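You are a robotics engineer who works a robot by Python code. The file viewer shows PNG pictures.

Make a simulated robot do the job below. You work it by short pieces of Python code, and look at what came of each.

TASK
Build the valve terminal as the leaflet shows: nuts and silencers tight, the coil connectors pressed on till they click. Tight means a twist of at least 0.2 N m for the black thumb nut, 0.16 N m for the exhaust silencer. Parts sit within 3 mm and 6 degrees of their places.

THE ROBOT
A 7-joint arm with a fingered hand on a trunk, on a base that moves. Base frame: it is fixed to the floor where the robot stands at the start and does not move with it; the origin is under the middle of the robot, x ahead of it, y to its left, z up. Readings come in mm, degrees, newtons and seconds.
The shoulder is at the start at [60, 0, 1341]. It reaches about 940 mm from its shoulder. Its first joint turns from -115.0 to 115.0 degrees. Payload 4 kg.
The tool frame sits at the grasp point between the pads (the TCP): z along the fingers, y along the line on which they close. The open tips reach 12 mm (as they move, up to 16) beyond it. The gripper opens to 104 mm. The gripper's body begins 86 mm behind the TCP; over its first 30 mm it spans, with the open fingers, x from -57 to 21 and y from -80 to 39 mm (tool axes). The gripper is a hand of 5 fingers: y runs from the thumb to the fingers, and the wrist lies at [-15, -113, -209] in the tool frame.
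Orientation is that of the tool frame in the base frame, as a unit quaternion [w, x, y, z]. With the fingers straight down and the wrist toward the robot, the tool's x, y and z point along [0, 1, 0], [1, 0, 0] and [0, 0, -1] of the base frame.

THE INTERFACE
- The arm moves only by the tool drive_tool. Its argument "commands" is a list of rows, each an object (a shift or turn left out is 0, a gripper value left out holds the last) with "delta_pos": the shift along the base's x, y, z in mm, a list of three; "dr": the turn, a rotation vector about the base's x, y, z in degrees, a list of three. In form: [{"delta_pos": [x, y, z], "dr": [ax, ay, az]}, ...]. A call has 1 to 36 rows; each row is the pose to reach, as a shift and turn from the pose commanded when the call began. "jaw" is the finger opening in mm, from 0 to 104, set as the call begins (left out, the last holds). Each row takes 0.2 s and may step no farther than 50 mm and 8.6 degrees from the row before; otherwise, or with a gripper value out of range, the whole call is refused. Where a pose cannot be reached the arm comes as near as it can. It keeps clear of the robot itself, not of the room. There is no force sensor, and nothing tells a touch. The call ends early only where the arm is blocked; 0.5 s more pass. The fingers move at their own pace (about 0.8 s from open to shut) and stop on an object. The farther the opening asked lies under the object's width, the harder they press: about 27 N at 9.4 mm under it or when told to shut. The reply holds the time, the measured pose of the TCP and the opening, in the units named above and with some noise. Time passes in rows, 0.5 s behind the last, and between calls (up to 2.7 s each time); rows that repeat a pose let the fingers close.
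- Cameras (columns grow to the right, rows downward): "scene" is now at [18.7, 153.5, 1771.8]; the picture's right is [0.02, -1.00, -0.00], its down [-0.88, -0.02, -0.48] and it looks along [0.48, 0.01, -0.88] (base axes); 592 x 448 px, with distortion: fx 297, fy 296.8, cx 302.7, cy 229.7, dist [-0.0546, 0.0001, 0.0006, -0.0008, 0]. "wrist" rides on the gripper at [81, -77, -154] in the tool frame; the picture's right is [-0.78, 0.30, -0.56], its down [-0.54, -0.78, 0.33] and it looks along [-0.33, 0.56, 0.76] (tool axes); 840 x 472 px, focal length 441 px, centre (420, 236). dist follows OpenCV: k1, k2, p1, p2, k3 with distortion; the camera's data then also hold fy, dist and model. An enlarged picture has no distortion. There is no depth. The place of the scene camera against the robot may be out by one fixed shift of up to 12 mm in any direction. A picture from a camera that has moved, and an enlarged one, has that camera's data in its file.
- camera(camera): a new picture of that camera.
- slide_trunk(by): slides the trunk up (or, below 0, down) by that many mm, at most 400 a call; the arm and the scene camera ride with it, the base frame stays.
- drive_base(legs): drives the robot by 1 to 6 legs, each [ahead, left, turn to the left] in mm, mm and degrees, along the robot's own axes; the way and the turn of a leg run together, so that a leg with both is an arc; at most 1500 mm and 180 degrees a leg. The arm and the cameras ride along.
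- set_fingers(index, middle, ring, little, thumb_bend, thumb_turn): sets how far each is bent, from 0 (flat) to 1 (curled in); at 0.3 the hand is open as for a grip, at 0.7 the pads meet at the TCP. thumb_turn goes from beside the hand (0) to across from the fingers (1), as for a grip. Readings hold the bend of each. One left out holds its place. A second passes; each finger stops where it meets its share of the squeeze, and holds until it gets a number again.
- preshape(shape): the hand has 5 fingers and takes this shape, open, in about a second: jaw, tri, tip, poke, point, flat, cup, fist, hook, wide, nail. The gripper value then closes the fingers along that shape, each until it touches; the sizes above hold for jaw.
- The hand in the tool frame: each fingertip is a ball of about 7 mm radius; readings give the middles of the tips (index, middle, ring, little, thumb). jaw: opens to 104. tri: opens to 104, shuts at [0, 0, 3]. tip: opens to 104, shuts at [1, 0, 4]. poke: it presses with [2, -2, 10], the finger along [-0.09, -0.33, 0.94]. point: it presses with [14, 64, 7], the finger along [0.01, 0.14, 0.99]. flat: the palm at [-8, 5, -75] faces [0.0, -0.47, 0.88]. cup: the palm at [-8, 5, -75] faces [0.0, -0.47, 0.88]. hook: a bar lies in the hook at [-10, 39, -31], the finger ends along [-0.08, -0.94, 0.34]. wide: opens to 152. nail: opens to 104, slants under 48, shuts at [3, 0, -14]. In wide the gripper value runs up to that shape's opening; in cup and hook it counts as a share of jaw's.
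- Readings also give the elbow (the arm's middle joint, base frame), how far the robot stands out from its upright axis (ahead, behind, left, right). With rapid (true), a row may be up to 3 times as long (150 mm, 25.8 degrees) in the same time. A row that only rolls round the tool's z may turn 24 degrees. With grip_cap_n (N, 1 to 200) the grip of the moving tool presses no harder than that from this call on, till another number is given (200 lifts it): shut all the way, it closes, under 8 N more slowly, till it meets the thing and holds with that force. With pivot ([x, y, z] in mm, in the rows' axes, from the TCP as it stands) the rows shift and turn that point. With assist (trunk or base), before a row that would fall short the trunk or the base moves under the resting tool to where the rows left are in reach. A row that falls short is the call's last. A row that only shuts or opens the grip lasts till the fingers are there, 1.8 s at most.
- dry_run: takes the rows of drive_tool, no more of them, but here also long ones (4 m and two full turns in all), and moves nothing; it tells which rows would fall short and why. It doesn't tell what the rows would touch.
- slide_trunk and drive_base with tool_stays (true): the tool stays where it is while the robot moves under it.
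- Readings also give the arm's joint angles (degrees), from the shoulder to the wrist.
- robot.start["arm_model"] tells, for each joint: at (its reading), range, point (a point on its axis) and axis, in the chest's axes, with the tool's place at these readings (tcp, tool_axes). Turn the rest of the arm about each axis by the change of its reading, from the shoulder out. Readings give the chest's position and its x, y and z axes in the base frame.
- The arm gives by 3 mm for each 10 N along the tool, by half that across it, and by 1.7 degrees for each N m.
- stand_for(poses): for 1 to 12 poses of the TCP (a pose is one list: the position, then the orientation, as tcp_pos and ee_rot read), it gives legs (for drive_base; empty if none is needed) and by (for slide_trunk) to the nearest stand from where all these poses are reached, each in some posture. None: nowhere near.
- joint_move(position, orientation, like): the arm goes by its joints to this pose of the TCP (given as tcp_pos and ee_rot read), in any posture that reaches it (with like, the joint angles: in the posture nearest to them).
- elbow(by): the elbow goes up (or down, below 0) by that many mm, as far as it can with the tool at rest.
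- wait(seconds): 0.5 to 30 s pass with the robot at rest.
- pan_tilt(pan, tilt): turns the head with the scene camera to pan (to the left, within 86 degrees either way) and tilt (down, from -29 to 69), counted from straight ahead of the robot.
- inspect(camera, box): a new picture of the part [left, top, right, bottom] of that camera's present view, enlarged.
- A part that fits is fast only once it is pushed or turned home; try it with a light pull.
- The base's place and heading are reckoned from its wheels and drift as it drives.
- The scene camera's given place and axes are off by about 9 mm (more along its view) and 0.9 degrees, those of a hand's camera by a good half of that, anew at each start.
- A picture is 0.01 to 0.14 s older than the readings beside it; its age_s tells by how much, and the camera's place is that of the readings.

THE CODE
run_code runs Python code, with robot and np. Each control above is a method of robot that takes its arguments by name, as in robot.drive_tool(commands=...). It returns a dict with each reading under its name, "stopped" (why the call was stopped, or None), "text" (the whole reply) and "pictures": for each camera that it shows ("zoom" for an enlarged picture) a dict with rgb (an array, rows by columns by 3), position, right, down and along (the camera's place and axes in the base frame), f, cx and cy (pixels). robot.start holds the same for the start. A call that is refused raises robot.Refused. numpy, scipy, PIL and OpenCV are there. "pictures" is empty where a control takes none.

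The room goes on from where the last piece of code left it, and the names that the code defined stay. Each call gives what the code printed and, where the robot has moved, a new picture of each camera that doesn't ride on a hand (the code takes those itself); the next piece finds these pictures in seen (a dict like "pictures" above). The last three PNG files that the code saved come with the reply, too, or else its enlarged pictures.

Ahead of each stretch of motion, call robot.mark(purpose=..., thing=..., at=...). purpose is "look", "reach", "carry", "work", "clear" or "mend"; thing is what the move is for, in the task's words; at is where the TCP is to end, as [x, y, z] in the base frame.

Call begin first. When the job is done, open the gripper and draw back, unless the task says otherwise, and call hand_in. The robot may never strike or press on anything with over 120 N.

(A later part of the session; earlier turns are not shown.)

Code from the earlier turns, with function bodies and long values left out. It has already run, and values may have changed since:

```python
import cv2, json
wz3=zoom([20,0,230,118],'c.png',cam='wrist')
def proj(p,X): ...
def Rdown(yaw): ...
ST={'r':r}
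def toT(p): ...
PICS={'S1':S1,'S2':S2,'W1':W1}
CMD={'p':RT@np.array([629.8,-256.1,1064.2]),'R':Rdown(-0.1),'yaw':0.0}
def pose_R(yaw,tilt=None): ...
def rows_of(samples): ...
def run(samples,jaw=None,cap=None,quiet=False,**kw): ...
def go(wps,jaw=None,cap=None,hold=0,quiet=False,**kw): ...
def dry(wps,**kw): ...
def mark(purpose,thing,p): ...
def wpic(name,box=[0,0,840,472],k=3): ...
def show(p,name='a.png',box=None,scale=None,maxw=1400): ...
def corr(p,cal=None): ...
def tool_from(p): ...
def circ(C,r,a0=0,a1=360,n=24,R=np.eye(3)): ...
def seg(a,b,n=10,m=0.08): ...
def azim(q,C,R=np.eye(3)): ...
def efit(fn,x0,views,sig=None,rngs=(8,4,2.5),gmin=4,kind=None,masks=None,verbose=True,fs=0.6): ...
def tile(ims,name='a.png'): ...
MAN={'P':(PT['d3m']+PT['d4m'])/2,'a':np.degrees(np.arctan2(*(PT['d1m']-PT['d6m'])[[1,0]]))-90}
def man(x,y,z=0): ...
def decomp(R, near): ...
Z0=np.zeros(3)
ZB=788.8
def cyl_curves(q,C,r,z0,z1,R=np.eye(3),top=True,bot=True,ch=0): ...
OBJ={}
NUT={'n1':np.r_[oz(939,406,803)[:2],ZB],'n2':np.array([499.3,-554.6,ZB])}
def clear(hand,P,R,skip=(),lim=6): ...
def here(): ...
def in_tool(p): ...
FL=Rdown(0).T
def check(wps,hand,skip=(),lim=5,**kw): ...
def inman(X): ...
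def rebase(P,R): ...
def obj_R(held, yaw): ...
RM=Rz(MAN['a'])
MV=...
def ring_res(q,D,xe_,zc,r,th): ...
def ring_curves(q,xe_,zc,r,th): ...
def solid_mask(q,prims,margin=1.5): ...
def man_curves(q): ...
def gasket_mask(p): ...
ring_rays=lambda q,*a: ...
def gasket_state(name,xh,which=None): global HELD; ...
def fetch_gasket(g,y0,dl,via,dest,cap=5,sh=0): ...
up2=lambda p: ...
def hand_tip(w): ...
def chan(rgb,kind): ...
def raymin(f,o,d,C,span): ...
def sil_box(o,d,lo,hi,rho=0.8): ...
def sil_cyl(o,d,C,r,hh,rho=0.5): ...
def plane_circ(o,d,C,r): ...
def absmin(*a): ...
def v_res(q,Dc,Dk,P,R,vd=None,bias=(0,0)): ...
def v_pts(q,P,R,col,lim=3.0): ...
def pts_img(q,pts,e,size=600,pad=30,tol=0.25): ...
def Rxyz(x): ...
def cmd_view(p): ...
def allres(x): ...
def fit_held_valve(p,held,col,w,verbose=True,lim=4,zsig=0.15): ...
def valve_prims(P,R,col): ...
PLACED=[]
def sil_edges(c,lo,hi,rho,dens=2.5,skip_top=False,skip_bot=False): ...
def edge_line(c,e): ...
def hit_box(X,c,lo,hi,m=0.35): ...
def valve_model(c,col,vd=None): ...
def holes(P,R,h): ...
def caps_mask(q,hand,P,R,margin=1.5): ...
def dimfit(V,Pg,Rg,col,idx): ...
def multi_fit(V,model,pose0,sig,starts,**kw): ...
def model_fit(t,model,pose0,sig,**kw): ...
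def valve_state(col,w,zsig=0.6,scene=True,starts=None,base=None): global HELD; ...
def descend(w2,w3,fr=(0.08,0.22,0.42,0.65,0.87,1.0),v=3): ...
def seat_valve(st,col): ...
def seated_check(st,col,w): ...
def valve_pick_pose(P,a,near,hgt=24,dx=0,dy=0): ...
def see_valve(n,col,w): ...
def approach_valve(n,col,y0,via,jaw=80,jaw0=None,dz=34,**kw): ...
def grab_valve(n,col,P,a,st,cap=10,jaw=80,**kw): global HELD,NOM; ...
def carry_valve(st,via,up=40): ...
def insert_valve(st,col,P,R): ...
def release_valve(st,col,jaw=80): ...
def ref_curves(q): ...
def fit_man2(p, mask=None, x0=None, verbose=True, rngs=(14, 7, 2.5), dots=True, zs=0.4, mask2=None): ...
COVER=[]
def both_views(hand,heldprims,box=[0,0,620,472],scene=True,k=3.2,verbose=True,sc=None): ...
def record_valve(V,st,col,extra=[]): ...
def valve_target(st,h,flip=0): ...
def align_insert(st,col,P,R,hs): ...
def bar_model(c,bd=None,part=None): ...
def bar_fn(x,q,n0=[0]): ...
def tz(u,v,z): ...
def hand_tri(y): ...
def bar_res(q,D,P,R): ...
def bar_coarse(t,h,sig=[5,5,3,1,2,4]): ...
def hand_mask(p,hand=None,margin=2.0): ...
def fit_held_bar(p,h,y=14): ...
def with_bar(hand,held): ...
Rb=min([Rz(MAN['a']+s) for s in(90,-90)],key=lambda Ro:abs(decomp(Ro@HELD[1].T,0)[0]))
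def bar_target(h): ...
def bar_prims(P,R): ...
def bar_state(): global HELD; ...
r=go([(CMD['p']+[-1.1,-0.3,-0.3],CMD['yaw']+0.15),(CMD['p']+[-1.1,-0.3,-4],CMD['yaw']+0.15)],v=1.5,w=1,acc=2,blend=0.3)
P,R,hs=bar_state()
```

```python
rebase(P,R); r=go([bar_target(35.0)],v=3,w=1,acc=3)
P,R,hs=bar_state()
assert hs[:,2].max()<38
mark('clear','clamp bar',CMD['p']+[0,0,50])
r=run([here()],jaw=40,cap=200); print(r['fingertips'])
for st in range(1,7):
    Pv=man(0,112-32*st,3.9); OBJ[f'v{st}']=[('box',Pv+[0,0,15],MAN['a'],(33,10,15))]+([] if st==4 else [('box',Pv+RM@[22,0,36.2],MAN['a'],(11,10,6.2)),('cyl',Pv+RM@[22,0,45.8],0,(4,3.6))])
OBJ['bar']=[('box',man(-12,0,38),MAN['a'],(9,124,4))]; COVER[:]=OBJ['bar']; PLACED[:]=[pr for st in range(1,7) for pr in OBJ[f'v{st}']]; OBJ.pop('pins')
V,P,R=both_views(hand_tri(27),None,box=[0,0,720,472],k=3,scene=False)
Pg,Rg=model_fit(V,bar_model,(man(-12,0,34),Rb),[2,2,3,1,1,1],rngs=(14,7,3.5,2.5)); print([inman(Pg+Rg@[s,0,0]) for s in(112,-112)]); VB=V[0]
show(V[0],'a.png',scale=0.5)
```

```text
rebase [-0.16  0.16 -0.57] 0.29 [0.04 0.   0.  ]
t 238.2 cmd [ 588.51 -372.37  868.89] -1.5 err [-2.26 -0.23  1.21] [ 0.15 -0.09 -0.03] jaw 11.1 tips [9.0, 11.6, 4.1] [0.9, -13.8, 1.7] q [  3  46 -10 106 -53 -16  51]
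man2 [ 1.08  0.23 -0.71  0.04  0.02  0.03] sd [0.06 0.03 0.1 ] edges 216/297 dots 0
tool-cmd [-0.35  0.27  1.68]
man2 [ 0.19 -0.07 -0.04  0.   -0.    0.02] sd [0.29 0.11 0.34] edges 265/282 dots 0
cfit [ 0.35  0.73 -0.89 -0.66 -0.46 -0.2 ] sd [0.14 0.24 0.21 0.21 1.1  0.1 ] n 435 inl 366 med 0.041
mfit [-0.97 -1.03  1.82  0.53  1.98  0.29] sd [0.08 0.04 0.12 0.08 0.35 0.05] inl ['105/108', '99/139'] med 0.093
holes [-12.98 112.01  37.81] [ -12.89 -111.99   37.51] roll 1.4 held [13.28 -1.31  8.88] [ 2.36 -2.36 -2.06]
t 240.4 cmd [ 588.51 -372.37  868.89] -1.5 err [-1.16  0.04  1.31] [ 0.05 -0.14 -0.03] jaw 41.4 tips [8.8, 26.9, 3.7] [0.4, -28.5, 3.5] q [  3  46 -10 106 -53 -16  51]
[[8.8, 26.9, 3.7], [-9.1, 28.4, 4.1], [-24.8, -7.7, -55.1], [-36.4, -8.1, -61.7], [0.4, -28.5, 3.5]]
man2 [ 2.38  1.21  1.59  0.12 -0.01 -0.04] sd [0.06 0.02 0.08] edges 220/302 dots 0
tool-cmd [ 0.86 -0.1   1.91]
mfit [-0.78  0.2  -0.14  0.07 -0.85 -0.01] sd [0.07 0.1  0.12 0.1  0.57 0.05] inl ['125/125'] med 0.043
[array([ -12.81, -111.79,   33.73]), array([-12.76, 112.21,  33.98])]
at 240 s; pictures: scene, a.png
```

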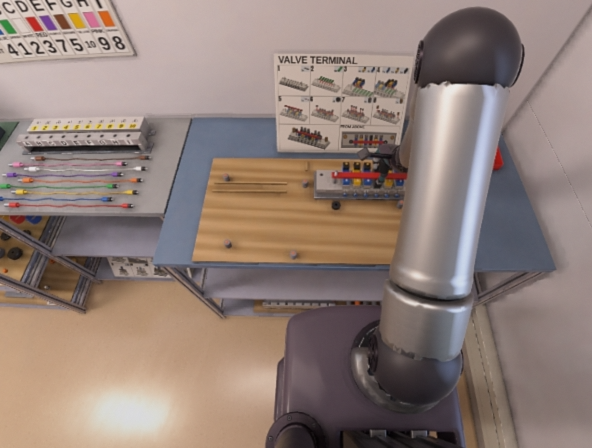

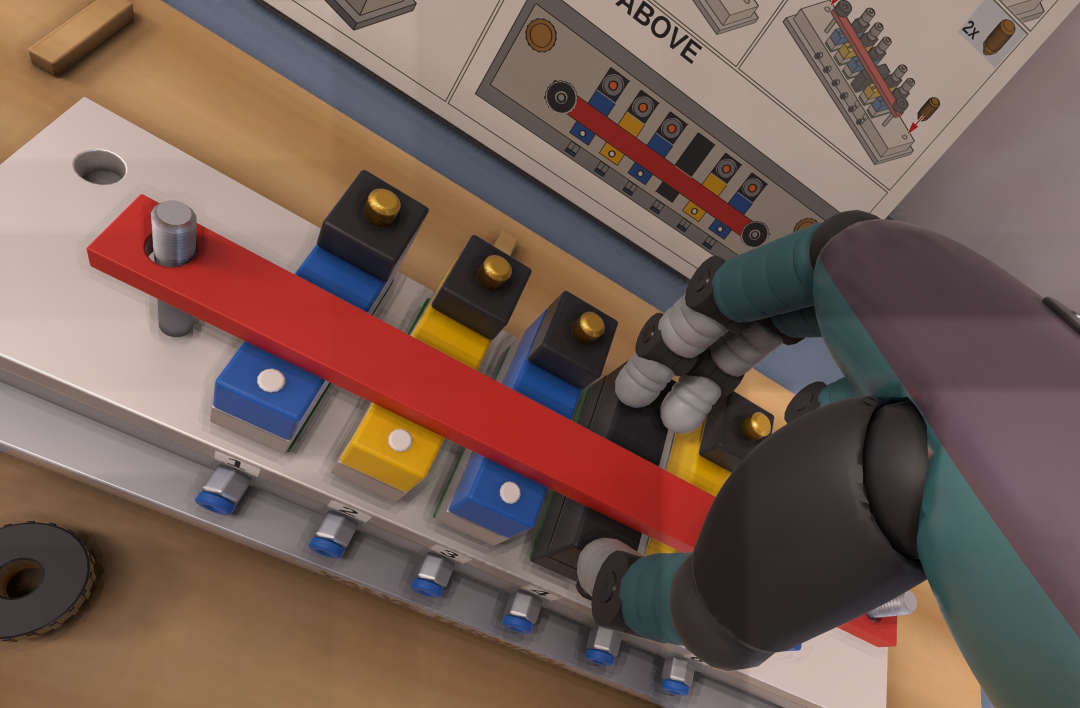

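```python
ims=[]
for k in('W4','W7'):
    q=corr(PICS[k]); c=proj(q,NUT['n2']+[0,0,8])[0]; r_=150 if k=='W4' else 170
    im=q['rgb'][max(0,int(c[1]-r_)):int(c[1]+r_),int(c[0]-r_):int(c[0]+r_)]; im=(255*(im/255.)**0.6).astype(np.uint8); ims.append(cv2.resize(im,None,fx=1.5,fy=1.5,interpolation=cv2.INTER_CUBIC))
q=MV['W1']; c=proj(toT(wz3),np.zeros(3))
im=np.asarray(wz3['rgb'])[150:340,80:300]; ims.append(cv2.resize((255*(im/255.)**0.6).astype(np.uint8),None,fx=2,fy=2,interpolation=cv2.INTER_CUBIC))
tile(ims)
ND=np.array([13.6,0,14,4.4])
def nut_fn(x,q):
    C=np.r_[x[:2],0]; return cyl_curves(q,C,x[2],x[3],x[4])+[circ(np.r_[x[:2],x[4]],x[5])]
xn=efit(nut_fn,[499.5,-554.6,13.6,792,803.5,4.5],[MV['W1'],MV['W2'],MV['W3']])
```

```text
fit [ 499.84 -554.49   13.63  794.85  804.11    4.37] sd [0.05 0.02 0.03 0.13 0.09 0.02] n,inl,med [(66, 58, 0.27), (65, 60, 0.31), (66, 53, 0.49)]
at 240 s; pictures: a.png
```

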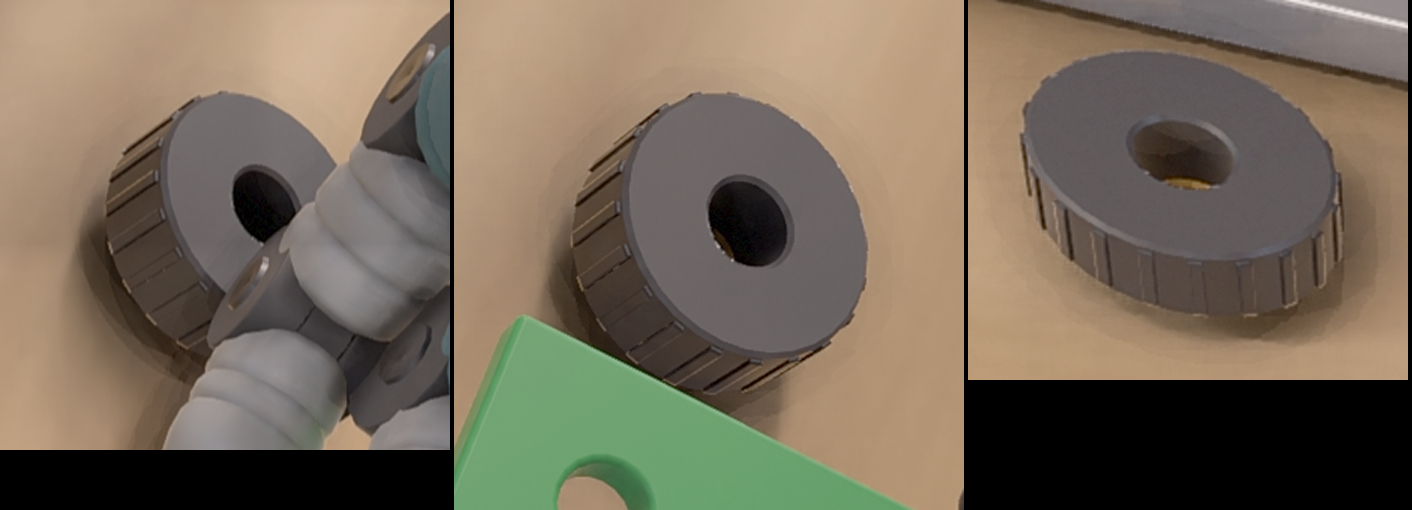

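```python
rebase(P,R)
NUT['n2']=np.array([499.8,-554.5,ZB])
for n in NUT: OBJ[n]=[('cyl',NUT[n]+[0,0,10.5],0,(13.7,5))]
def round_pose(C,yaw,off=(0,0.8,3.3)): return (np.array(C,float)-Rdown(yaw)@off,yaw,Z0)
for y in(70,80,90,100,110,120):
    w_=round_pose(NUT['n1']+[0,0,10.5],y); print(y,clear(hand_tri(27),w_[0],Rdown(y),('n1',),lim=10))
for s in(1,-1):
  for hh in(52.5,):
    out={}
    for y in range(-150,160,10):
        w_=round_pose(man(-12,112*s,hh),y); c=clear(hand_tri(26),w_[0],Rdown(y),lim=4)
        c=[k for k in c if k[0]!='bar' or k[2]<1.5]
        if c: out[y]=c
    print(s,out)
C=man(-12,112,60)
for y0,y1 in((130,-130),(150,-150),(110,-110)):
    wps=[(CMD['p']+[0,0,50],None),round_pose(C+[0,0,40],y0),round_pose(C,y0)]+[round_pose(C,y) for y in np.arange(y0-20,y1-1,-20)]
    print(y0,y1,dry(wps))
```

```text
rebase [ 0.86 -0.1   1.91] -0.05 [-0.25  0.07  0.  ]
70 [('man', 'midD', 2.5), ('studs', 'knuck', 5.2), ('v1', 'litM', 5.1), ('bar', 'litP', 3.8)]
80 [('man', 'midD', 6.4), ('studs', 'palm2', 6.7), ('v1', 'litD', 5.4), ('bar', 'litP', 5.3)]
90 [('studs', 'palm2', 9.9), ('v1', 'litD', 7.1), ('bar', 'litP', 8.6)]
100 []
110 [('man', 'thD', 9.8)]
120 [('man', 'thD', 5.4)]
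1 {-70: [('v1', 'idxD', 3.0)], -60: [('v1', 'idxD', 1.8)], -50: [('v1', 'idxD', 3.4)], -30: [('v1', 'midD', 2.2)], -20: [('v1', 'midD', 2.0)], 130: [('v1', 'thD', 1.5)], 140: [('v1', 'thD', 0.7)], 150: [('v1', 'thD', 2.6)]}
-1 {-150: [('v6', 'thD', 3.6)], -140: [('v6', 'thD', 1.0)], -130: [('v6', 'thD', 0.9)], -120: [('v6', 'thD', 3.4)], 20: [('v6', 'idxD', 2.4)], 30: [('v6', 'idxD', 2.0)], 50: [('v6', 'midD', 3.9)], 60: [('v6', 'midD', 1.9)], 70: [('v6', 'midD', 2.4)]}
130 -130 every row is in reach

150 -150 every row is in reach

110 -110 every row is in reach
at 240 s; pictures: scene
```

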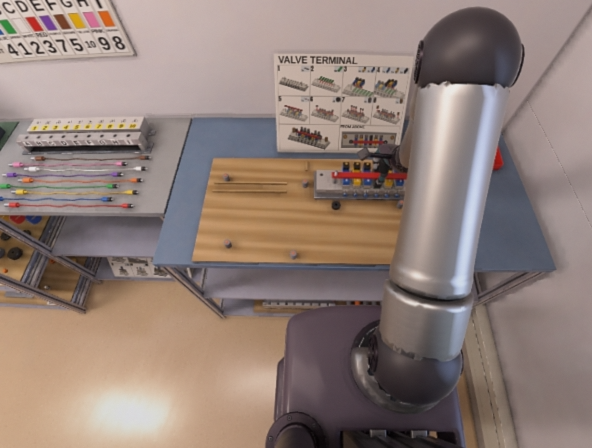

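```python
def rim(c,r,z,rho,top,half=72,n=18,C=np.zeros(3)):
    a=np.arctan2(c[1]-C[1],c[0]-C[0])+(np.pi if top else 0); t=a+np.radians(np.linspace(-half,half,n))
    er=np.stack([np.cos(t),np.sin(t),0*t],1); tg=np.stack([-np.sin(t),np.cos(t),0*t],1); X=C+(r-rho)*er+[0,0,z-(rho if top else -rho)]
    nn=np.cross(tg,X-c); nn/=np.linalg.norm(nn,axis=1)[:,None]; nn*=np.sign((nn*(er+[0,0,1 if top else -1])).sum(1))[:,None]; return X+rho*nn
def sides(c,r,z0,z1,n=6,C=np.zeros(3)):
    d=c-C; a=np.arctan2(d[1],d[0]); b=np.arccos(min(0.999,r/np.hypot(d[0],d[1])))
    return [C+seg(r*np.array([np.cos(a+s*b),np.sin(a+s*b),0])+[0,0,z0],r*np.array([np.cos(a+s*b),np.sin(a+s*b),0])+[0,0,z1],n) for s in(1,-1)]
ND=dict(r=13.55,z0=5.8,z1=15.7,rh=4.4,rb=13.7)
def nut_model(c,r=None,**kw):
    d=dict(ND,**kw); r=d['r'] if r is None else r
    return [rim(c,r,d['z1'],0.7,True,80,26),rim(c,d['rb'],d['z0'],0.7,False,75,24)]+sides(c,d['rb'],d['z0']+1,d['z1']-1,4)+[circ(np.array([0,0,d['z1']-0.3]),d['rh'],0,345,24)],[]
def round_fit(V,model,P,zsig,tsig=0.2,R=np.eye(3),grid=2.5):
    st=[[0,0,0,0,0,0]]+([[dx,dy,0,0,0,0] for dx in(-grid,grid) for dy in(-grid,grid)] if grid else [])
    return multi_fit(V,model,(P,R),[4,4,zsig,tsig,tsig,.01],st,rngs=(20,12,7,3.5))
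def cmd_cam(p,hand):
    # the wrist camera in the commanded frame (as if the tool were exactly where it is told)
    t=in_tool(p); q=dict(t); Rr=tool_from(p)[1]; q['position']=CMD['p']+Rr@t['position']
    for k in('right','down','along'): q[k]=Rr@t[k]
    q['mask']=hand_mask(p,hand,1.5); return q
w0=round_pose(NUT['n1']+[-1,0,10.8],100)
wps=[(CMD['p']+[0,0,50],None),(w0[0]+[0,-20,110],80,Z0),(w0[0]+[0,0,60],100,Z0),(w0[0]+[0,0,22],100,Z0)]
c=check(wps,hand_tri(27),blend=20); d=dry(wps); print(d)
mark('reach','thumb nut',w0[0]); r=go(wps,blend=20); print(r['fingertips'])
p=wpic('tmp',[280,220,520,460],k=4); q=cmd_cam(p,hand_tri(27))
Pn,_=round_fit([q],nut_model,NUT['n1']+[-1,0,0],0.6); print(Pn); im=ST['dbg']
xn=efit(lambda x,q:[k+np.r_[x[:2],Pn[2]] for k in nut_model(q['position']-Pn,r=x[2],z0=x[3],rh=x[4],rb=x[5])[0]],[*Pn[:2],13.55,5.8,4.4,13.7],[q],rngs=(5,3))
tile([im,cv2.resize(p['rgb'],None,fx=.5,fy=.5,interpolation=cv2.INTER_AREA)])
```

```text
rows 17 clearance {}
every row is in reach

t 244.4 cmd [ 520.02 -251.43  824.9 ] 100.0 err [-2.68 -0.63 -2.7 ] [-0.41  0.31 -0.19] jaw 41.4 tips [8.8, 26.9, 3.7] [0.4, -28.5, 3.5] q [   9   59    5   88 -140  -53   44]
[[8.8, 26.9, 3.7], [-9.1, 27.2, 3.4], [-24.8, -7.7, -55.1], [-36.4, -8.1, -61.7], [0.4, -28.5, 3.5]]
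mfit [-0.22 -0.37  0.63 -0.11  0.    0.  ] sd [0.12 0.16 0.27 0.19 0.19 0.01] inl ['69/69'] med 0.061
[ 520.43 -251.04  791.05]
fit [ 520.5  -250.91   13.42    5.59    4.35   13.77] sd [0.02 0.02 0.03 0.11 0.02 0.04] n,inl,med [(70, 55, 0.31)]
at 244 s; pictures: scene, a.png
```

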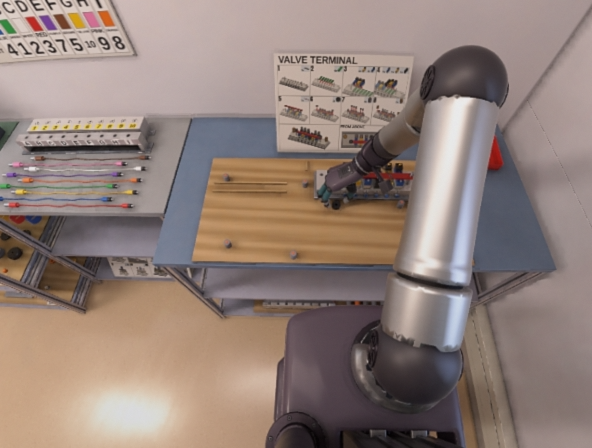

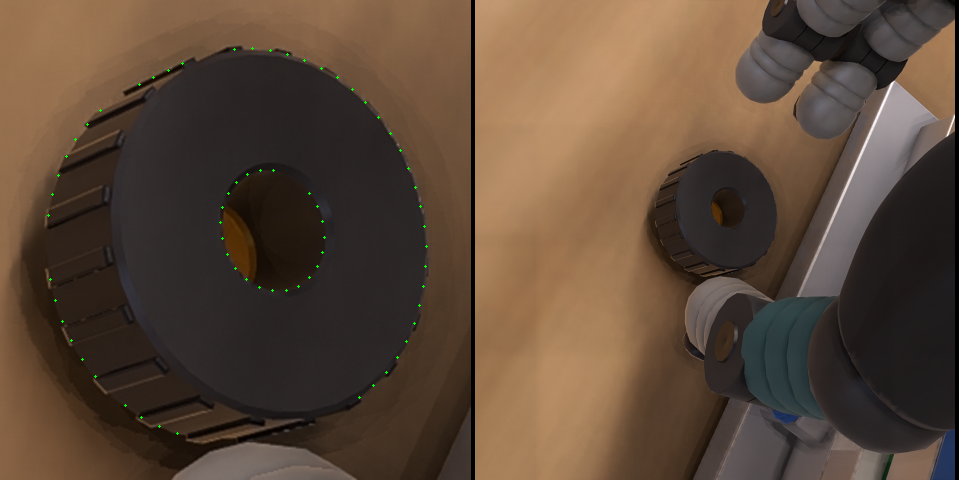

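```python
w0=round_pose(Pn+[0,0,10.7],100)
r=go([w0],v=9,acc=6); r=run([here()],jaw=0,cap=16); print(r['fingertips'])
mark('carry','thumb nut',man(-12,112,70))
r=go([(w0[0]+[0,0,28],None)],v=9,acc=7); print(r['fingertips'])
def held_round(model,h,hand,zsig=0.5,box=[280,220,520,460]):
    p=wpic('tmp',box,k=4); t=in_tool(p); t['mask']=hand_mask(p,hand,0.5)
    h=round_fit([t],model,h[0],zsig,2,h[1],grid=1.5); print('held',h[0],'tilt',np.degrees(h[1][:2,2])); return h
HELD=held_round(nut_model,(np.array([0,0.8,14.0]),FL),hand_tri(17)); tile([ST['dbg'],cv2.resize(PICS['tmp']['rgb'],None,fx=.5,fy=.5,interpolation=cv2.INTER_AREA)]); del OBJ['n1']
```

```text
t 245.5 cmd [ 520.56 -251.82  805.05] 100.0 err [-1.55  0.39 -2.15] [-0.41  0.31 -0.19] jaw 41.4 tips [8.8, 26.9, 3.7] [0.4, -28.5, 3.5] q [  10   61    6   87 -140  -51   43]
t 247.2 cmd [ 520.56 -251.82  805.05] 100.0 err [-1.69  0.36 -2.45] [-0.41  0.31 -0.19] jaw 19.2 tips [9.0, 16.0, 4.5] [0.9, -16.5, 3.0] q [  10   61    6   87 -140  -51   43]
[[9.0, 16.0, 4.5], [-8.5, 16.0, 4.0], [-25.5, -7.0, -58.0], [-36.2, -8.0, -64.4], [0.9, -16.5, 3.0]]
t 248.6 cmd [ 520.56 -251.82  833.05] 100.0 err [-4.15  1.51 -3.55] [-0.41  0.31 -0.19] jaw 18.1 tips [9.0, 14.3, 3.9] [-0.2, -17.6, 2.7] q [   9   58    5   88 -140  -53   45]
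[[9.0, 14.3, 3.9], [-8.9, 16.1, 4.1], [-25.5, -5.2, -65.5], [-37.3, -6.1, -69.5], [-0.2, -17.6, 2.7]]
mfit [ 0.09 -0.18 -0.15  0.41  0.11 -0.  ] sd [0.22 0.29 0.33 0.75 0.48 0.01] inl ['52/52'] med 0.064
held [ 0.23 -0.51 13.74] tilt [-1.38  2.49]
at 249 s; pictures: scene, a.png
```

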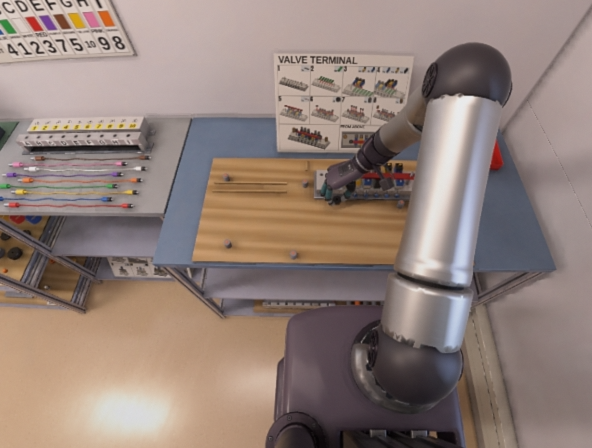

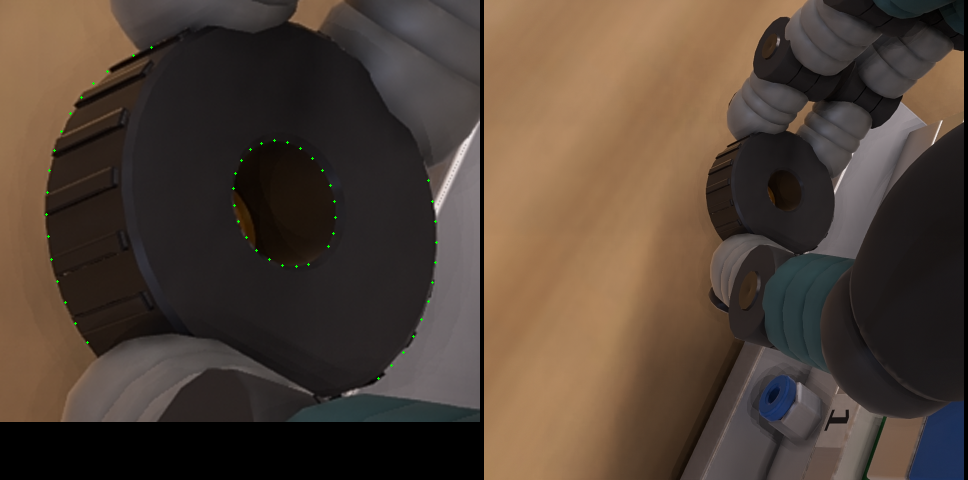

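```python
def axis_pose(C,yaw,held,tilt=Z0):
    R=pose_R(yaw,tilt); return (np.array(C,float)-R@held[0],yaw,np.array(tilt,float))
def round_prims(r,z0,z1): return lambda P,R:[('cyl',P+R@HELD[0]+R@HELD[1]@[0,0,(z0+z1)/2],R@HELD[1],(r,(z1-z0)/2))]
def round_state(model,prims,hand,zsig=0.6,tsig=1.5,scene=True,grid=0,dzs=(0,)):
    global HELD
    V,P,R=both_views(hand,prims,box=[0,0,720,472],k=3.5,scene=scene,sc=(CMD['p']+man(0,0,20))/2 if abs(inman(CMD['p'])[1])>90 else None); ST['V']=V
    Pg,Rg=multi_fit(V,model,(P+R@HELD[0],R@HELD[1]),[3,3,zsig,tsig,tsig,.01],[[dx,dy,dz,0,0,0] for dz in dzs for dx,dy in ([(0,0)]+([(grid,0),(-grid,0),(0,grid),(0,-grid)] if grid else []))],rngs=(16,10,6,3.5))
    HELD=(R.T@(Pg-P),R.T@Rg); print('part',inman(Pg),'lean',np.degrees((RM.T@Rg[:,2])[:2]),'held',HELD[0],np.degrees(HELD[1][:2,2])); tile([ST['im_w']]+[cv2.resize(i,None,fx=.6,fy=.6,interpolation=cv2.INTER_AREA) for i in ST['dbgs']])
    return P,R,inman(Pg)
Y0=145
w1=axis_pose(man(-12,112,63+2),Y0,HELD)
wps=[(np.r_[CMD['p'][:2]+[-5,0],915],108),(w1[0]+[0,0,14],)+w1[1:],w1]
c=check(wps,hand_tri(17),blend=15,v=28,acc=10); d=dry(wps); print(d); assert c>2 and 'every' in d
r=go(wps,blend=15,v=28,acc=10); CMD['p']=CMD['p']+[0,0,-2]
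P,R,X=round_state(nut_model,round_prims(14,0,16),hand_tri(17),grid=1.5)
```

```text
rows 11 clearance {}
every row is in reach

t 251.2 cmd [ 587.11 -245.95  903.32] 145.0 err [-2.62  0.   -3.22] [-0.34 -0.07 -0.19] jaw 18.9 tips [9.0, 14.3, 3.9] [0.4, -18.5, 3.8] q [  -9   67  -16   54 -146  -94   25]
man2 [ 3.45 -0.75 -0.14  0.04 -0.02 -0.06] sd [0.05 0.05 0.14] edges 130/199 dots 0
man2 [ 0.24 -0.15 -0.05 -0.   -0.   -0.01] sd [0.36 0.12 0.39] edges 146/156 dots 0
tool-cmd [0.48 0.52 0.69]
mfit [ 0.02  0.1  -0.08  0.29 -0.23 -0.  ] sd [0.18 0.13 0.1  0.5  0.74 0.01] inl ['50/50', '10/16'] med 0.099
part [-11.71 113.38  62.36] lean [-1.26  0.76] held [-0.39  0.13 15.07] [0.25 1.57]
at 251 s; pictures: scene, a.png
```

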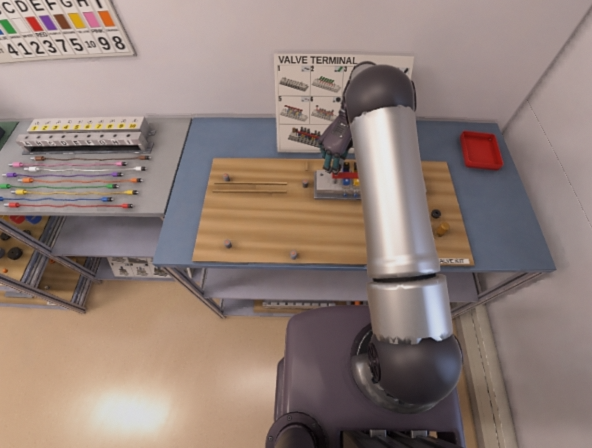

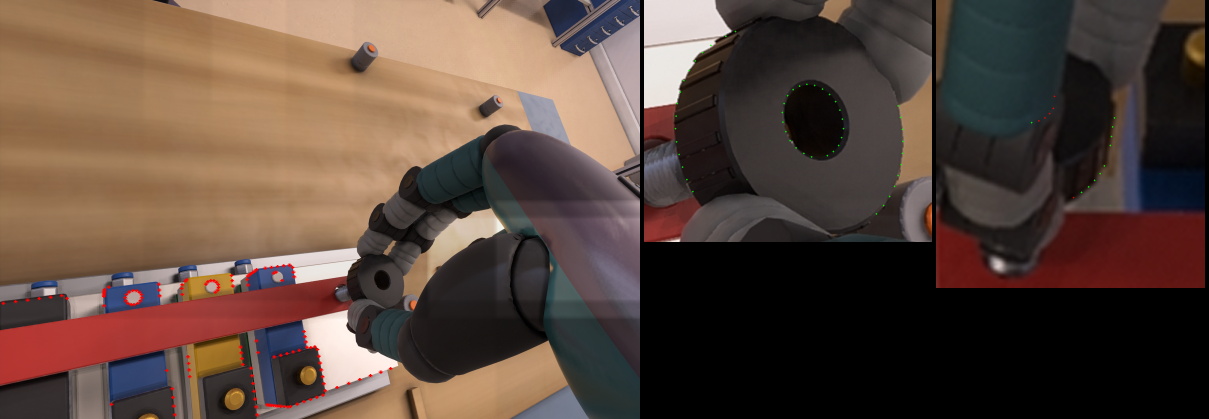

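```python
HELD=(np.array([-0.15,-0.15,14.5]),FL); rebase(P,R)
r=descend(axis_pose(man(-12,112,58.5),Y0,HELD),axis_pose(man(-12,112,52.5),Y0,HELD),fr=(0.2,0.45,0.75,1))
P,R,X=round_state(nut_model,round_prims(14,0,16),hand_tri(17),scene=False,zsig=0.4)
```

```text
rebase [0.48 0.52 0.69] -0.36 [-0.1   0.13  0.  ]
t 252.9 cmd [ 587.19 -246.47  891.58] 145.0 err [-3.03 -0.8  -1.88] [-0.13 -0.5   0.05] jaw 19.3 tips [9.0, 14.3, 3.9] [0.5, -18.6, 3.3] q [  -9   68  -17   54 -146  -93   24]
man2 [ 2.38 -0.73  0.46  0.03 -0.03 -0.02] sd [0.05 0.05 0.14] edges 137/197 dots 0
tool-cmd [-0.   -0.76  0.11]
mfit [ 0.05 -0.13  0.17 -0.03 -0.13 -0.  ] sd [0.17 0.28 0.29 0.54 0.7  0.01] inl ['48/48'] med 0.039
part [-11.55 111.59  53.03] lean [-0.9 -0.3] held [-0.67 -0.23 14.08] [0.67 0.19]
at 253 s; pictures: scene, a.png
```

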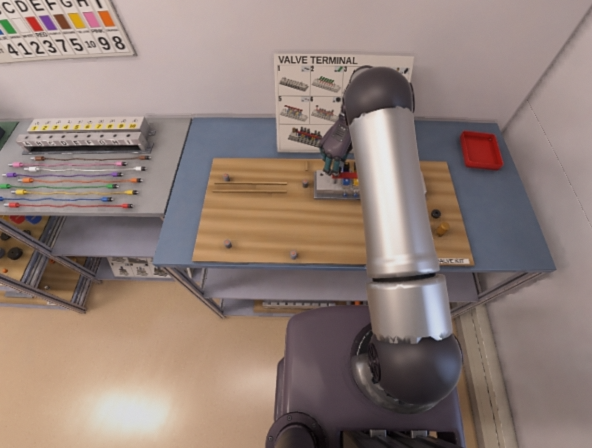

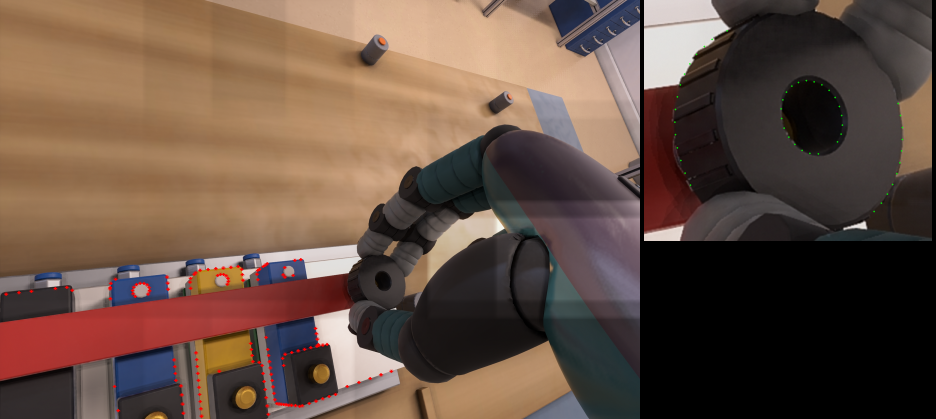

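```python
r=go([(CMD['p']+[0,0.3,-3.5],None)],v=2,acc=3)
P,R,X=round_state(nut_model,round_prims(14,0,16),hand_tri(17),scene=False,zsig=0.4)
```

```text
t 253.6 cmd [ 587.19 -246.17  888.08] 145.0 err [-3.09 -0.24 -0.78] [-0.27 -0.41  0.05] jaw 19.3 tips [9.0, 14.3, 3.9] [0.5, -18.6, 3.3] q [  -9   68  -17   54 -146  -93   24]
man2 [ 2.72  0.09  2.49  0.03 -0.02 -0.06] sd [0.05 0.04 0.14] edges 134/197 dots 0
tool-cmd [-0.08 -0.67  0.12]
mfit [-0.06 -0.13  0.1  -0.27  0.21 -0.  ] sd [0.17 0.29 0.3  0.56 0.69 0.01] inl ['47/47'] med 0.058
part [-11.85 111.25  49.83] lean [-0.38  0.98] held [ 0.05 -0.44 13.79] [-0.68  0.41]
at 254 s; pictures: scene, a.png
```

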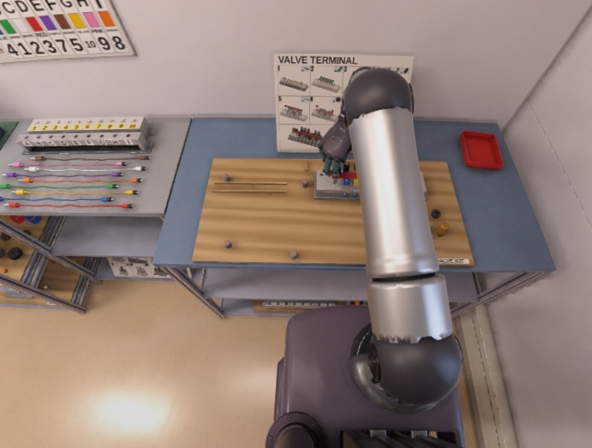

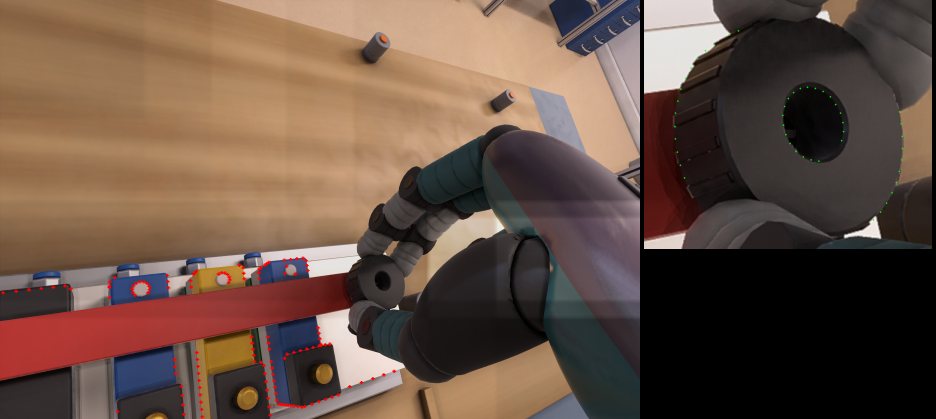

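```python
r=go([(CMD['p']+[0,0.4,-3.5],None)],v=2,acc=3)
P,R,X=round_state(nut_model,round_prims(14,0,16),hand_tri(17),scene=False,zsig=0.4)
```

```text
t 254.6 cmd [ 587.19 -245.77  884.58] 145.0 err [-2.47 -0.2  -0.28] [-0.29 -0.29  0.3 ] jaw 19.3 tips [9.3, 14.5, 3.2] [0.5, -18.6, 3.3] q [  -9   68  -17   54 -146  -93   24]
man2 [ 4.23 -0.19 -0.14  0.05 -0.03 -0.01] sd [0.05 0.05 0.14] edges 135/192 dots 0
tool-cmd [-0.16 -1.31  0.99]
mfit [-0.1  -0.16  0.25  0.    0.33  0.  ] sd [0.17 0.29 0.3  0.56 0.69 0.01] inl ['49/49'] med 0.068
part [-12.08 111.34  47.77] lean [1.05 0.13] held [-0.16 -0.19 13.22] [-0.69 -1.05]
at 255 s; pictures: scene, a.png
```

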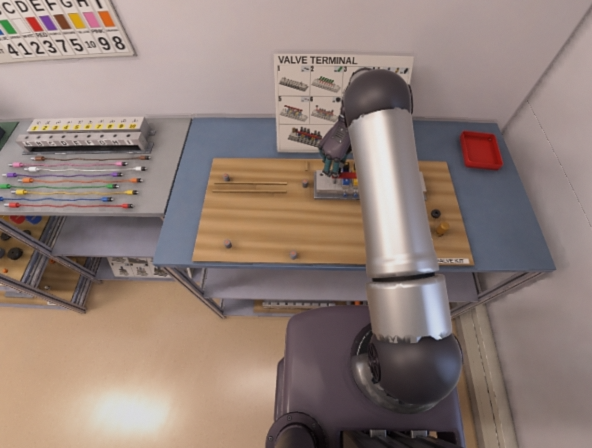

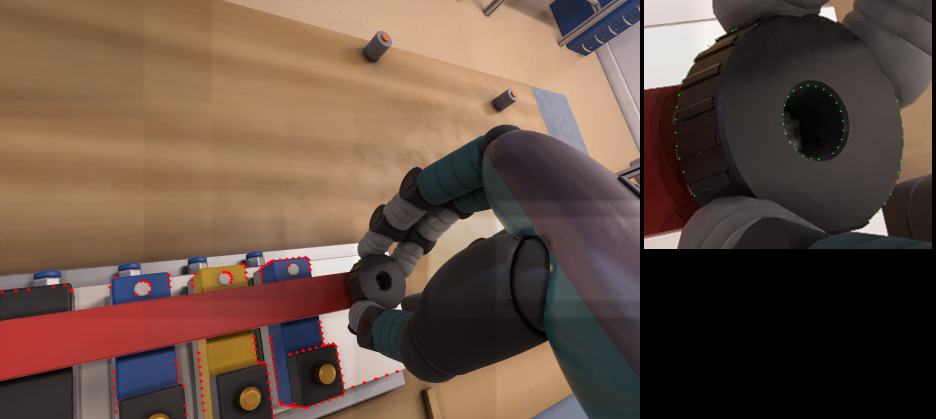

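```python
def roll_samples(y1,p1=None,wmax=15,acc=5,zfun=None):
    y0=CMD['yaw']; p0=CMD['p'].copy(); p1=p0 if p1 is None else np.array(p1,float); L=abs(y1-y0)
    ss=np.linspace(0,L,500); vv=np.minimum(wmax,np.sqrt((acc*0.6)**2+2*acc*np.minimum(ss,L-ss)))
    tt=np.r_[0,np.cumsum(np.diff(ss)/(0.5*(vv[1:]+vv[:-1])))]; n=int(np.ceil(tt[-1])); u=np.interp(np.linspace(0,tt[-1],n+1)[1:],tt,ss)/L
    return [np.r_[p0+(p1-p0)*k+[0,0,zfun(k) if zfun else 0],y0+(y1-y0)*k,CMD['tilt']] for k in u]
mark('work','thumb nut',man(-12,112,60))
s=roll_samples(-145,np.r_[man(-12,112,0)[:2],CMD['p'][2]-1.0]); print(len(s),robot.dry_run(commands=rows_of(s))['text'].split('fingertips at')[0])
r=run(s); print(r['fingertips'],r['elbow'])
P,R,X=round_state(nut_model,round_prims(14,0,16),hand_tri(17),scene=True,zsig=0.6,grid=1.5)
```

```text
22 every row is in reach

t 259.7 cmd [ 587.4  -246.44  883.58] -145.0 err [-2.53 -0.44  0.12] [ 0.02 -0.49  0.05] jaw 18.2 tips [9.1, 13.0, 2.4] [0.1, -18.6, 3.1] q [-29  72 -35  54  16  93 146]
[[9.1, 13.0, 2.4], [-8.5, 15.5, 4.1], [-25.5, -5.2, -65.5], [-37.0, -5.9, -71.2], [0.1, -18.6, 3.1]] [380.7, 51.7, 1249.9]
man2 [ 2.54  0.47  0.94  0.02 -0.03  0.04] sd [0.04 0.03 0.08] edges 197/344 dots 0
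man2 [ 0.21 -0.17  0.05  0.01 -0.01  0.01] sd [0.33 0.14 0.37] edges 245/265 dots 0
tool-cmd [ 0.5  -0.36  0.79]
mfit [ 0.31  0.01  0.29  0.2  -0.34 -0.  ] sd [0.35 0.16 0.35 0.64 0.69 0.01] inl ['50/50', '0/0'] med 0.064
part [-10.96 111.91  47.04] lean [-0.57  0.57] held [ 0.06 -0.59 12.75] [-0.66  0.1 ]
at 260 s; pictures: scene, a.png
```

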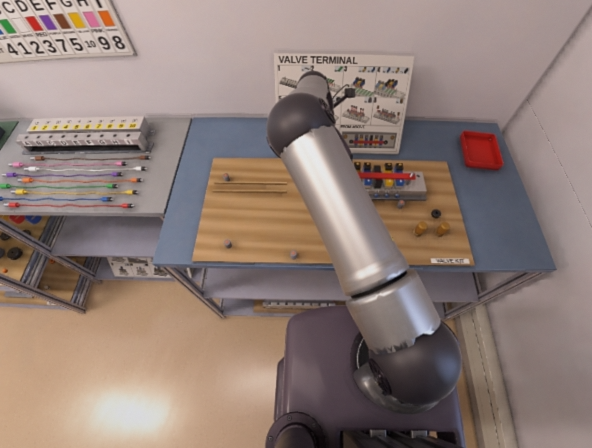

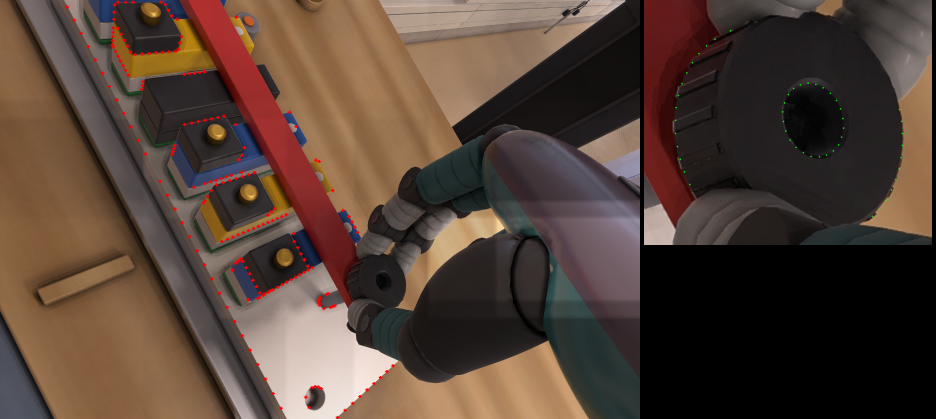

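```python
def on_axis(V,model,C,zs,tsig=0.3,xy=0.12):
    Pg,Rg=multi_fit(V,model,(np.array(C,float),RM),[xy,xy,5,tsig,tsig,.01],[[0,0,z_,0,0,0] for z_ in zs],rngs=(14,8,5,3.5)); return Pg,Rg
def unwrap(q,C,r,z0,z1,half=80,step=0.5):
    a=azim(q,C); th=np.radians(np.arange(a-half,a+half,step)); zs=np.linspace(z1,z0,40)
    X=C+np.stack([r*np.cos(th)[None,:]+0*zs[:,None],r*np.sin(th)[None,:]+0*zs[:,None],zs[:,None]+0*th[None,:]],-1)
    uv=proj(q,X.reshape(-1,3)).reshape(len(zs),len(th),2).astype(np.float32); return cv2.remap(q['rgb'],uv[...,0],uv[...,1],cv2.INTER_LINEAR),np.degrees(th)
Pg,Rg=on_axis(ST['V'][:1],nut_model,man(-12,112,46),(-1.5,0,1.5)); print(inman(Pg),'in hand',R.T@(Pg-P))
p=wpic('tmp',[340,260,480,400],k=6); im=(255*(p['rgb']/255.)**0.6).astype(np.uint8); show(im,'a.png',scale=0.8)
```

```text
mfit [ 0.06 -0.01  0.06 -0.02  0.02  0.  ] sd [0.11 0.06 0.16 0.25 0.26 0.01] inl ['50/50'] med 0.060
[-11.87 112.09  46.06] in hand [-0.61  0.06 13.73]
at 260 s; pictures: a.png
```

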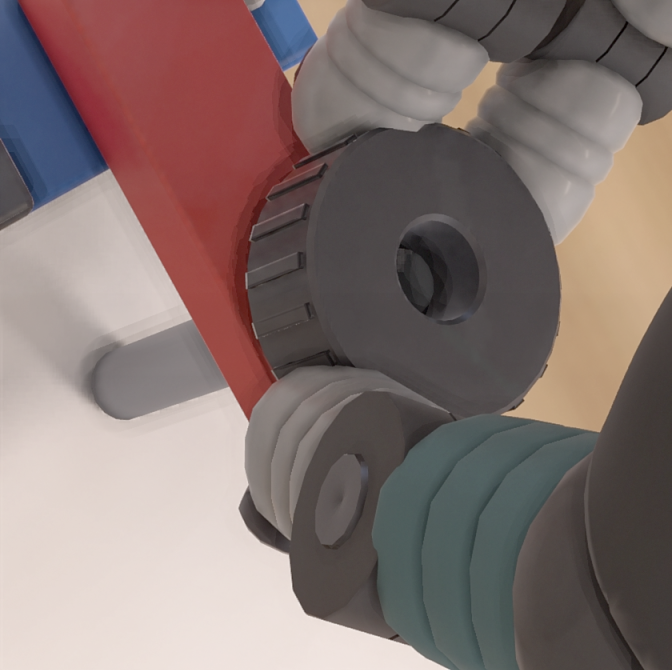

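```python
def knurl_phase(q,Pg,Rtool,n=20):
    im,th=unwrap(q,Pg,13.7,7.5,13.5,half=38,step=0.25); g=im.astype(float).sum(2).mean(0); return g,th
def nut_measure(s,zguess):
    V,P,R=both_views(hand_tri(17),lambda P,R:[('cyl',man(-12,112*s,zguess+8),0,(14,8))],box=[0,0,720,472],k=3.5,scene=False,verbose=False); ST['V']=V
    Pg,Rg=on_axis(V,nut_model,man(-12,112*s,zguess),(-2,0,2)); yaw,tl=decomp(R,CMD['yaw'])
    print('nut z %.2f'%inman(Pg)[2],'in hand',R.T@(Pg-P),'yaw lag %.2f'%(yaw-CMD['yaw']),'tips',ST['r']['fingertips'][:2],ST['r']['fingertips'][4])
    c=proj(V[0],Pg+[0,0,12])[0].astype(int); im=V[0]['rgb'][c[1]-200:c[1]+200,c[0]-200:c[0]+200]; ST['crop']=(255*(im/255.)**0.6).astype(np.uint8)
    return inman(Pg)[2],P,R
def regrip(C,y0,jaw=37,hump=5,cap=16,mid=None):
    run([here()],jaw=jaw,cap=200,quiet=True)
    run(roll_samples(y0,C,wmax=22,acc=7,zfun=lambda k:hump*min(1,k/0.12,(1-k)/0.1)),quiet=True)
    if mid: mid()
    run([here()],jaw=0,cap=cap,quiet=True)
def stroke(y1,dz,wmax=15): return run(roll_samples(y1,CMD['p']+[0,0,-dz],wmax=wmax))
zn=46.06
regrip(man(-12,112,zn+14.3),120)
z0_,_,_=nut_measure(1,zn); c0=ST['crop']
stroke(-150,1.5)
zn,P,R=nut_measure(1,zn-1.3); tile([c0,ST['crop']])
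```

```text
Traceback (most recent call last):
  File "code110", line 17, in <module>
    regrip(man(-12,112,zn+14.3),120)
    ~~~~~~^^^^^^^^^^^^^^^^^^^^^^^^^^
  File "code110", line 12, in regrip
    run(roll_samples(y0,C,wmax=22,acc=7,zfun=lambda k:hump*min(1,k/0.12,(1-k)/0.1)),quiet=True)
    ~~~^^^^^^^^^^^^^^^^^^^^^^^^^^^^^^^^^^^^^^^^^^^^^^^^^^^^^^^^^^^^^^^^^^^^^^^^^^^^^^^^^^^^^^^^
  File "code15", line 44, in run
    r=robot.drive_tool(**a); ST['r']=r
Refused: row 2 steps farther than a row can; nothing moved
at 262 s; pictures: scene
```

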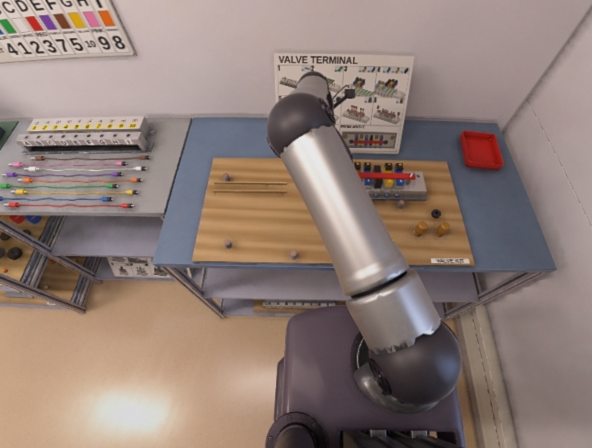

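```python
def back_samples(y1,p1,hump=5,wmax=22):
    y0=CMD['yaw']; p0=CMD['p'].copy(); p1=np.array(p1,float); L=abs(y1-y0); sg=np.sign(y1-y0)
    n=int(np.ceil((L-54)/wmax)); st=[4,8,15]+[(L-54)/n]*n+[15,8,4]; ys=y0+sg*np.cumsum(st)
    top=np.r_[p1[:2],p0[2]+hump]; ps=[p0+(top-p0)*0.45,top]+[top]*(n+2)+[top+(p1-top)*0.6,p1]
    return [np.r_[p_,y,CMD['tilt']] for p_,y in zip(ps,ys)]
def regrip(C,y0,jaw=37,hump=5,cap=16,opened=False):
    if not opened: run([here()],jaw=jaw,cap=200,quiet=True)
    run(back_samples(y0,C,hump),quiet=True)
    run([here()],jaw=0,cap=cap,quiet=True)
print(ST['r']['fingertips'])
regrip(man(-12,112,zn+14.3),120,opened=True)
z0_,_,_=nut_measure(1,zn); c0=ST['crop']
stroke(-150,1.5)
zn,P,R=nut_measure(1,zn-1.3); tile([c0,ST['crop']])
```

```text
[[8.6, 26.1, 4.3], [-8.9, 26.3, 2.5], [-25.1, -7.4, -55.3], [-36.7, -7.8, -62.3], [0.2, -27.5, 3.0]]
tool-cmd [-0.1  -1.63 -0.69]
mfit [-0.04 -0.05  0.1   0.09 -0.01  0.  ] sd [0.07 0.11 0.16 0.26 0.25 0.01] inl ['49/49'] med 0.086
nut z 46.20 in hand [-0.8   1.4  13.45] yaw lag 0.03 tips [[9.3, 16.5, 3.0], [-9.7, 17.0, 4.0]] [0.7, -17.7, 3.2]
t 272.0 cmd [ 587.4  -246.44  883.44] -150.0 err [-1.15 -0.47 -1.44] [ 0.08 -0.41  0.1 ] jaw 19.0 tips [9.3, 13.4, 3.5] [0.7, -17.7, 3.2] q [-29  73 -39  53  21  96 149]
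tool-cmd [0.73 0.03 0.  ]
mfit [ 0.06 -0.    0.08 -0.02  0.07 -0.  ] sd [0.11 0.07 0.16 0.25 0.26 0.01] inl ['50/50'] med 0.078
nut z 45.27 in hand [-0.37  0.51 13.59] yaw lag 0.11 tips [[9.3, 13.4, 3.5], [-9.7, 16.3, 4.4]] [0.7, -17.7, 3.2]
at 272 s; pictures: scene, a.png
```

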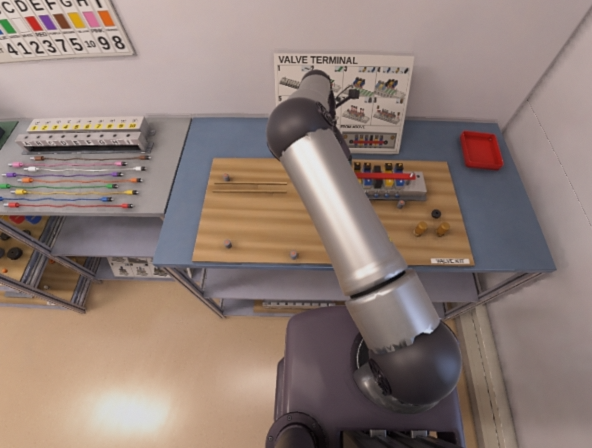

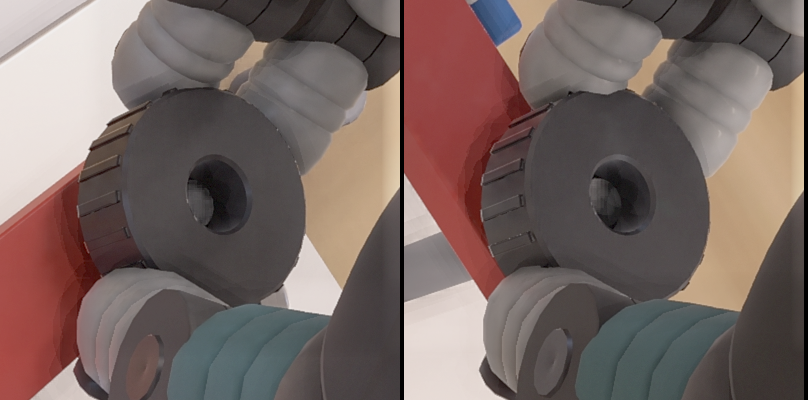

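```python
ims=[]
for i in range(2):
    regrip(man(-12,112,zn+14.6),120)
    stroke(-150,1.1)
    zn,P,R=nut_measure(1,zn-0.9); ims.append(ST['crop'])
tile(ims)
```

```text
t 283.9 cmd [ 587.4  -246.44  883.36] -150.0 err [-1.56 -1.15 -0.76] [-0.01 -0.49  0.21] jaw 18.5 tips [8.5, 12.4, 3.1] [1.3, -16.9, 1.9] q [-30  74 -43  53  25  96 147]
tool-cmd [ 1.07 -0.88 -0.35]
mfit [ 0.06 -0.02  0.1   0.02  0.12  0.  ] sd [0.11 0.07 0.16 0.25 0.25 0.01] inl ['50/50'] med 0.060
nut z 44.38 in hand [-1.33  0.43 14.04] yaw lag 0.20 tips [[8.5, 12.4, 3.1], [-8.7, 15.2, 2.6]] [1.3, -16.9, 1.9]
t 296.7 cmd [ 587.4  -246.44  882.46] -150.0 err [-2.04 -0.98 -0.56] [-0.17 -0.48  0.21] jaw 19.7 tips [9.0, 14.3, 3.5] [1.4, -17.9, 2.8] q [-30  74 -41  53  23  96 148]
Traceback (most recent call last):
  File "code112", line 6, in <module>
    zn,P,R=nut_measure(1,zn-0.9); ims.append(ST['crop'])
           ~~~~~~~~~~~^^^^^^^^^^
  File "code110", line 5, in nut_measure
    V,P,R=both_views(hand_tri(17),lambda P,R:[('cyl',man(-12,112*s,zguess+8),0,(14,8))],box=[0,0,720,472],k=3.5,scene=False,verbose=False); ST['V']=V
          ~~~~~~~~~~^^^^^^^^^^^^^^^^^^^^^^^^^^^^^^^^^^^^^^^^^^^^^^^^^^^^^^^^^^^^^^^^^^^^^^^^^^^^^^^^^^^^^^^^^^^^^^^^^^^^^^^^^^^^^^^^^^^^^^
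  File "code83", line 56, in both_views
    if not(ST['man_ok'][0]>0.5*ST['man_ok'][1] and ST['man_ok'][0]>20): tile([ST['im_w']]); raise RuntimeError(str(ST['man_ok']))
                                                                                            ^^^^^^^^^^^^^^^^^^^^^^^^^^^^^^^^^^^^^
RuntimeError: (np.int64(178), 356, 0)
at 297 s; pictures: scene, a.png
```

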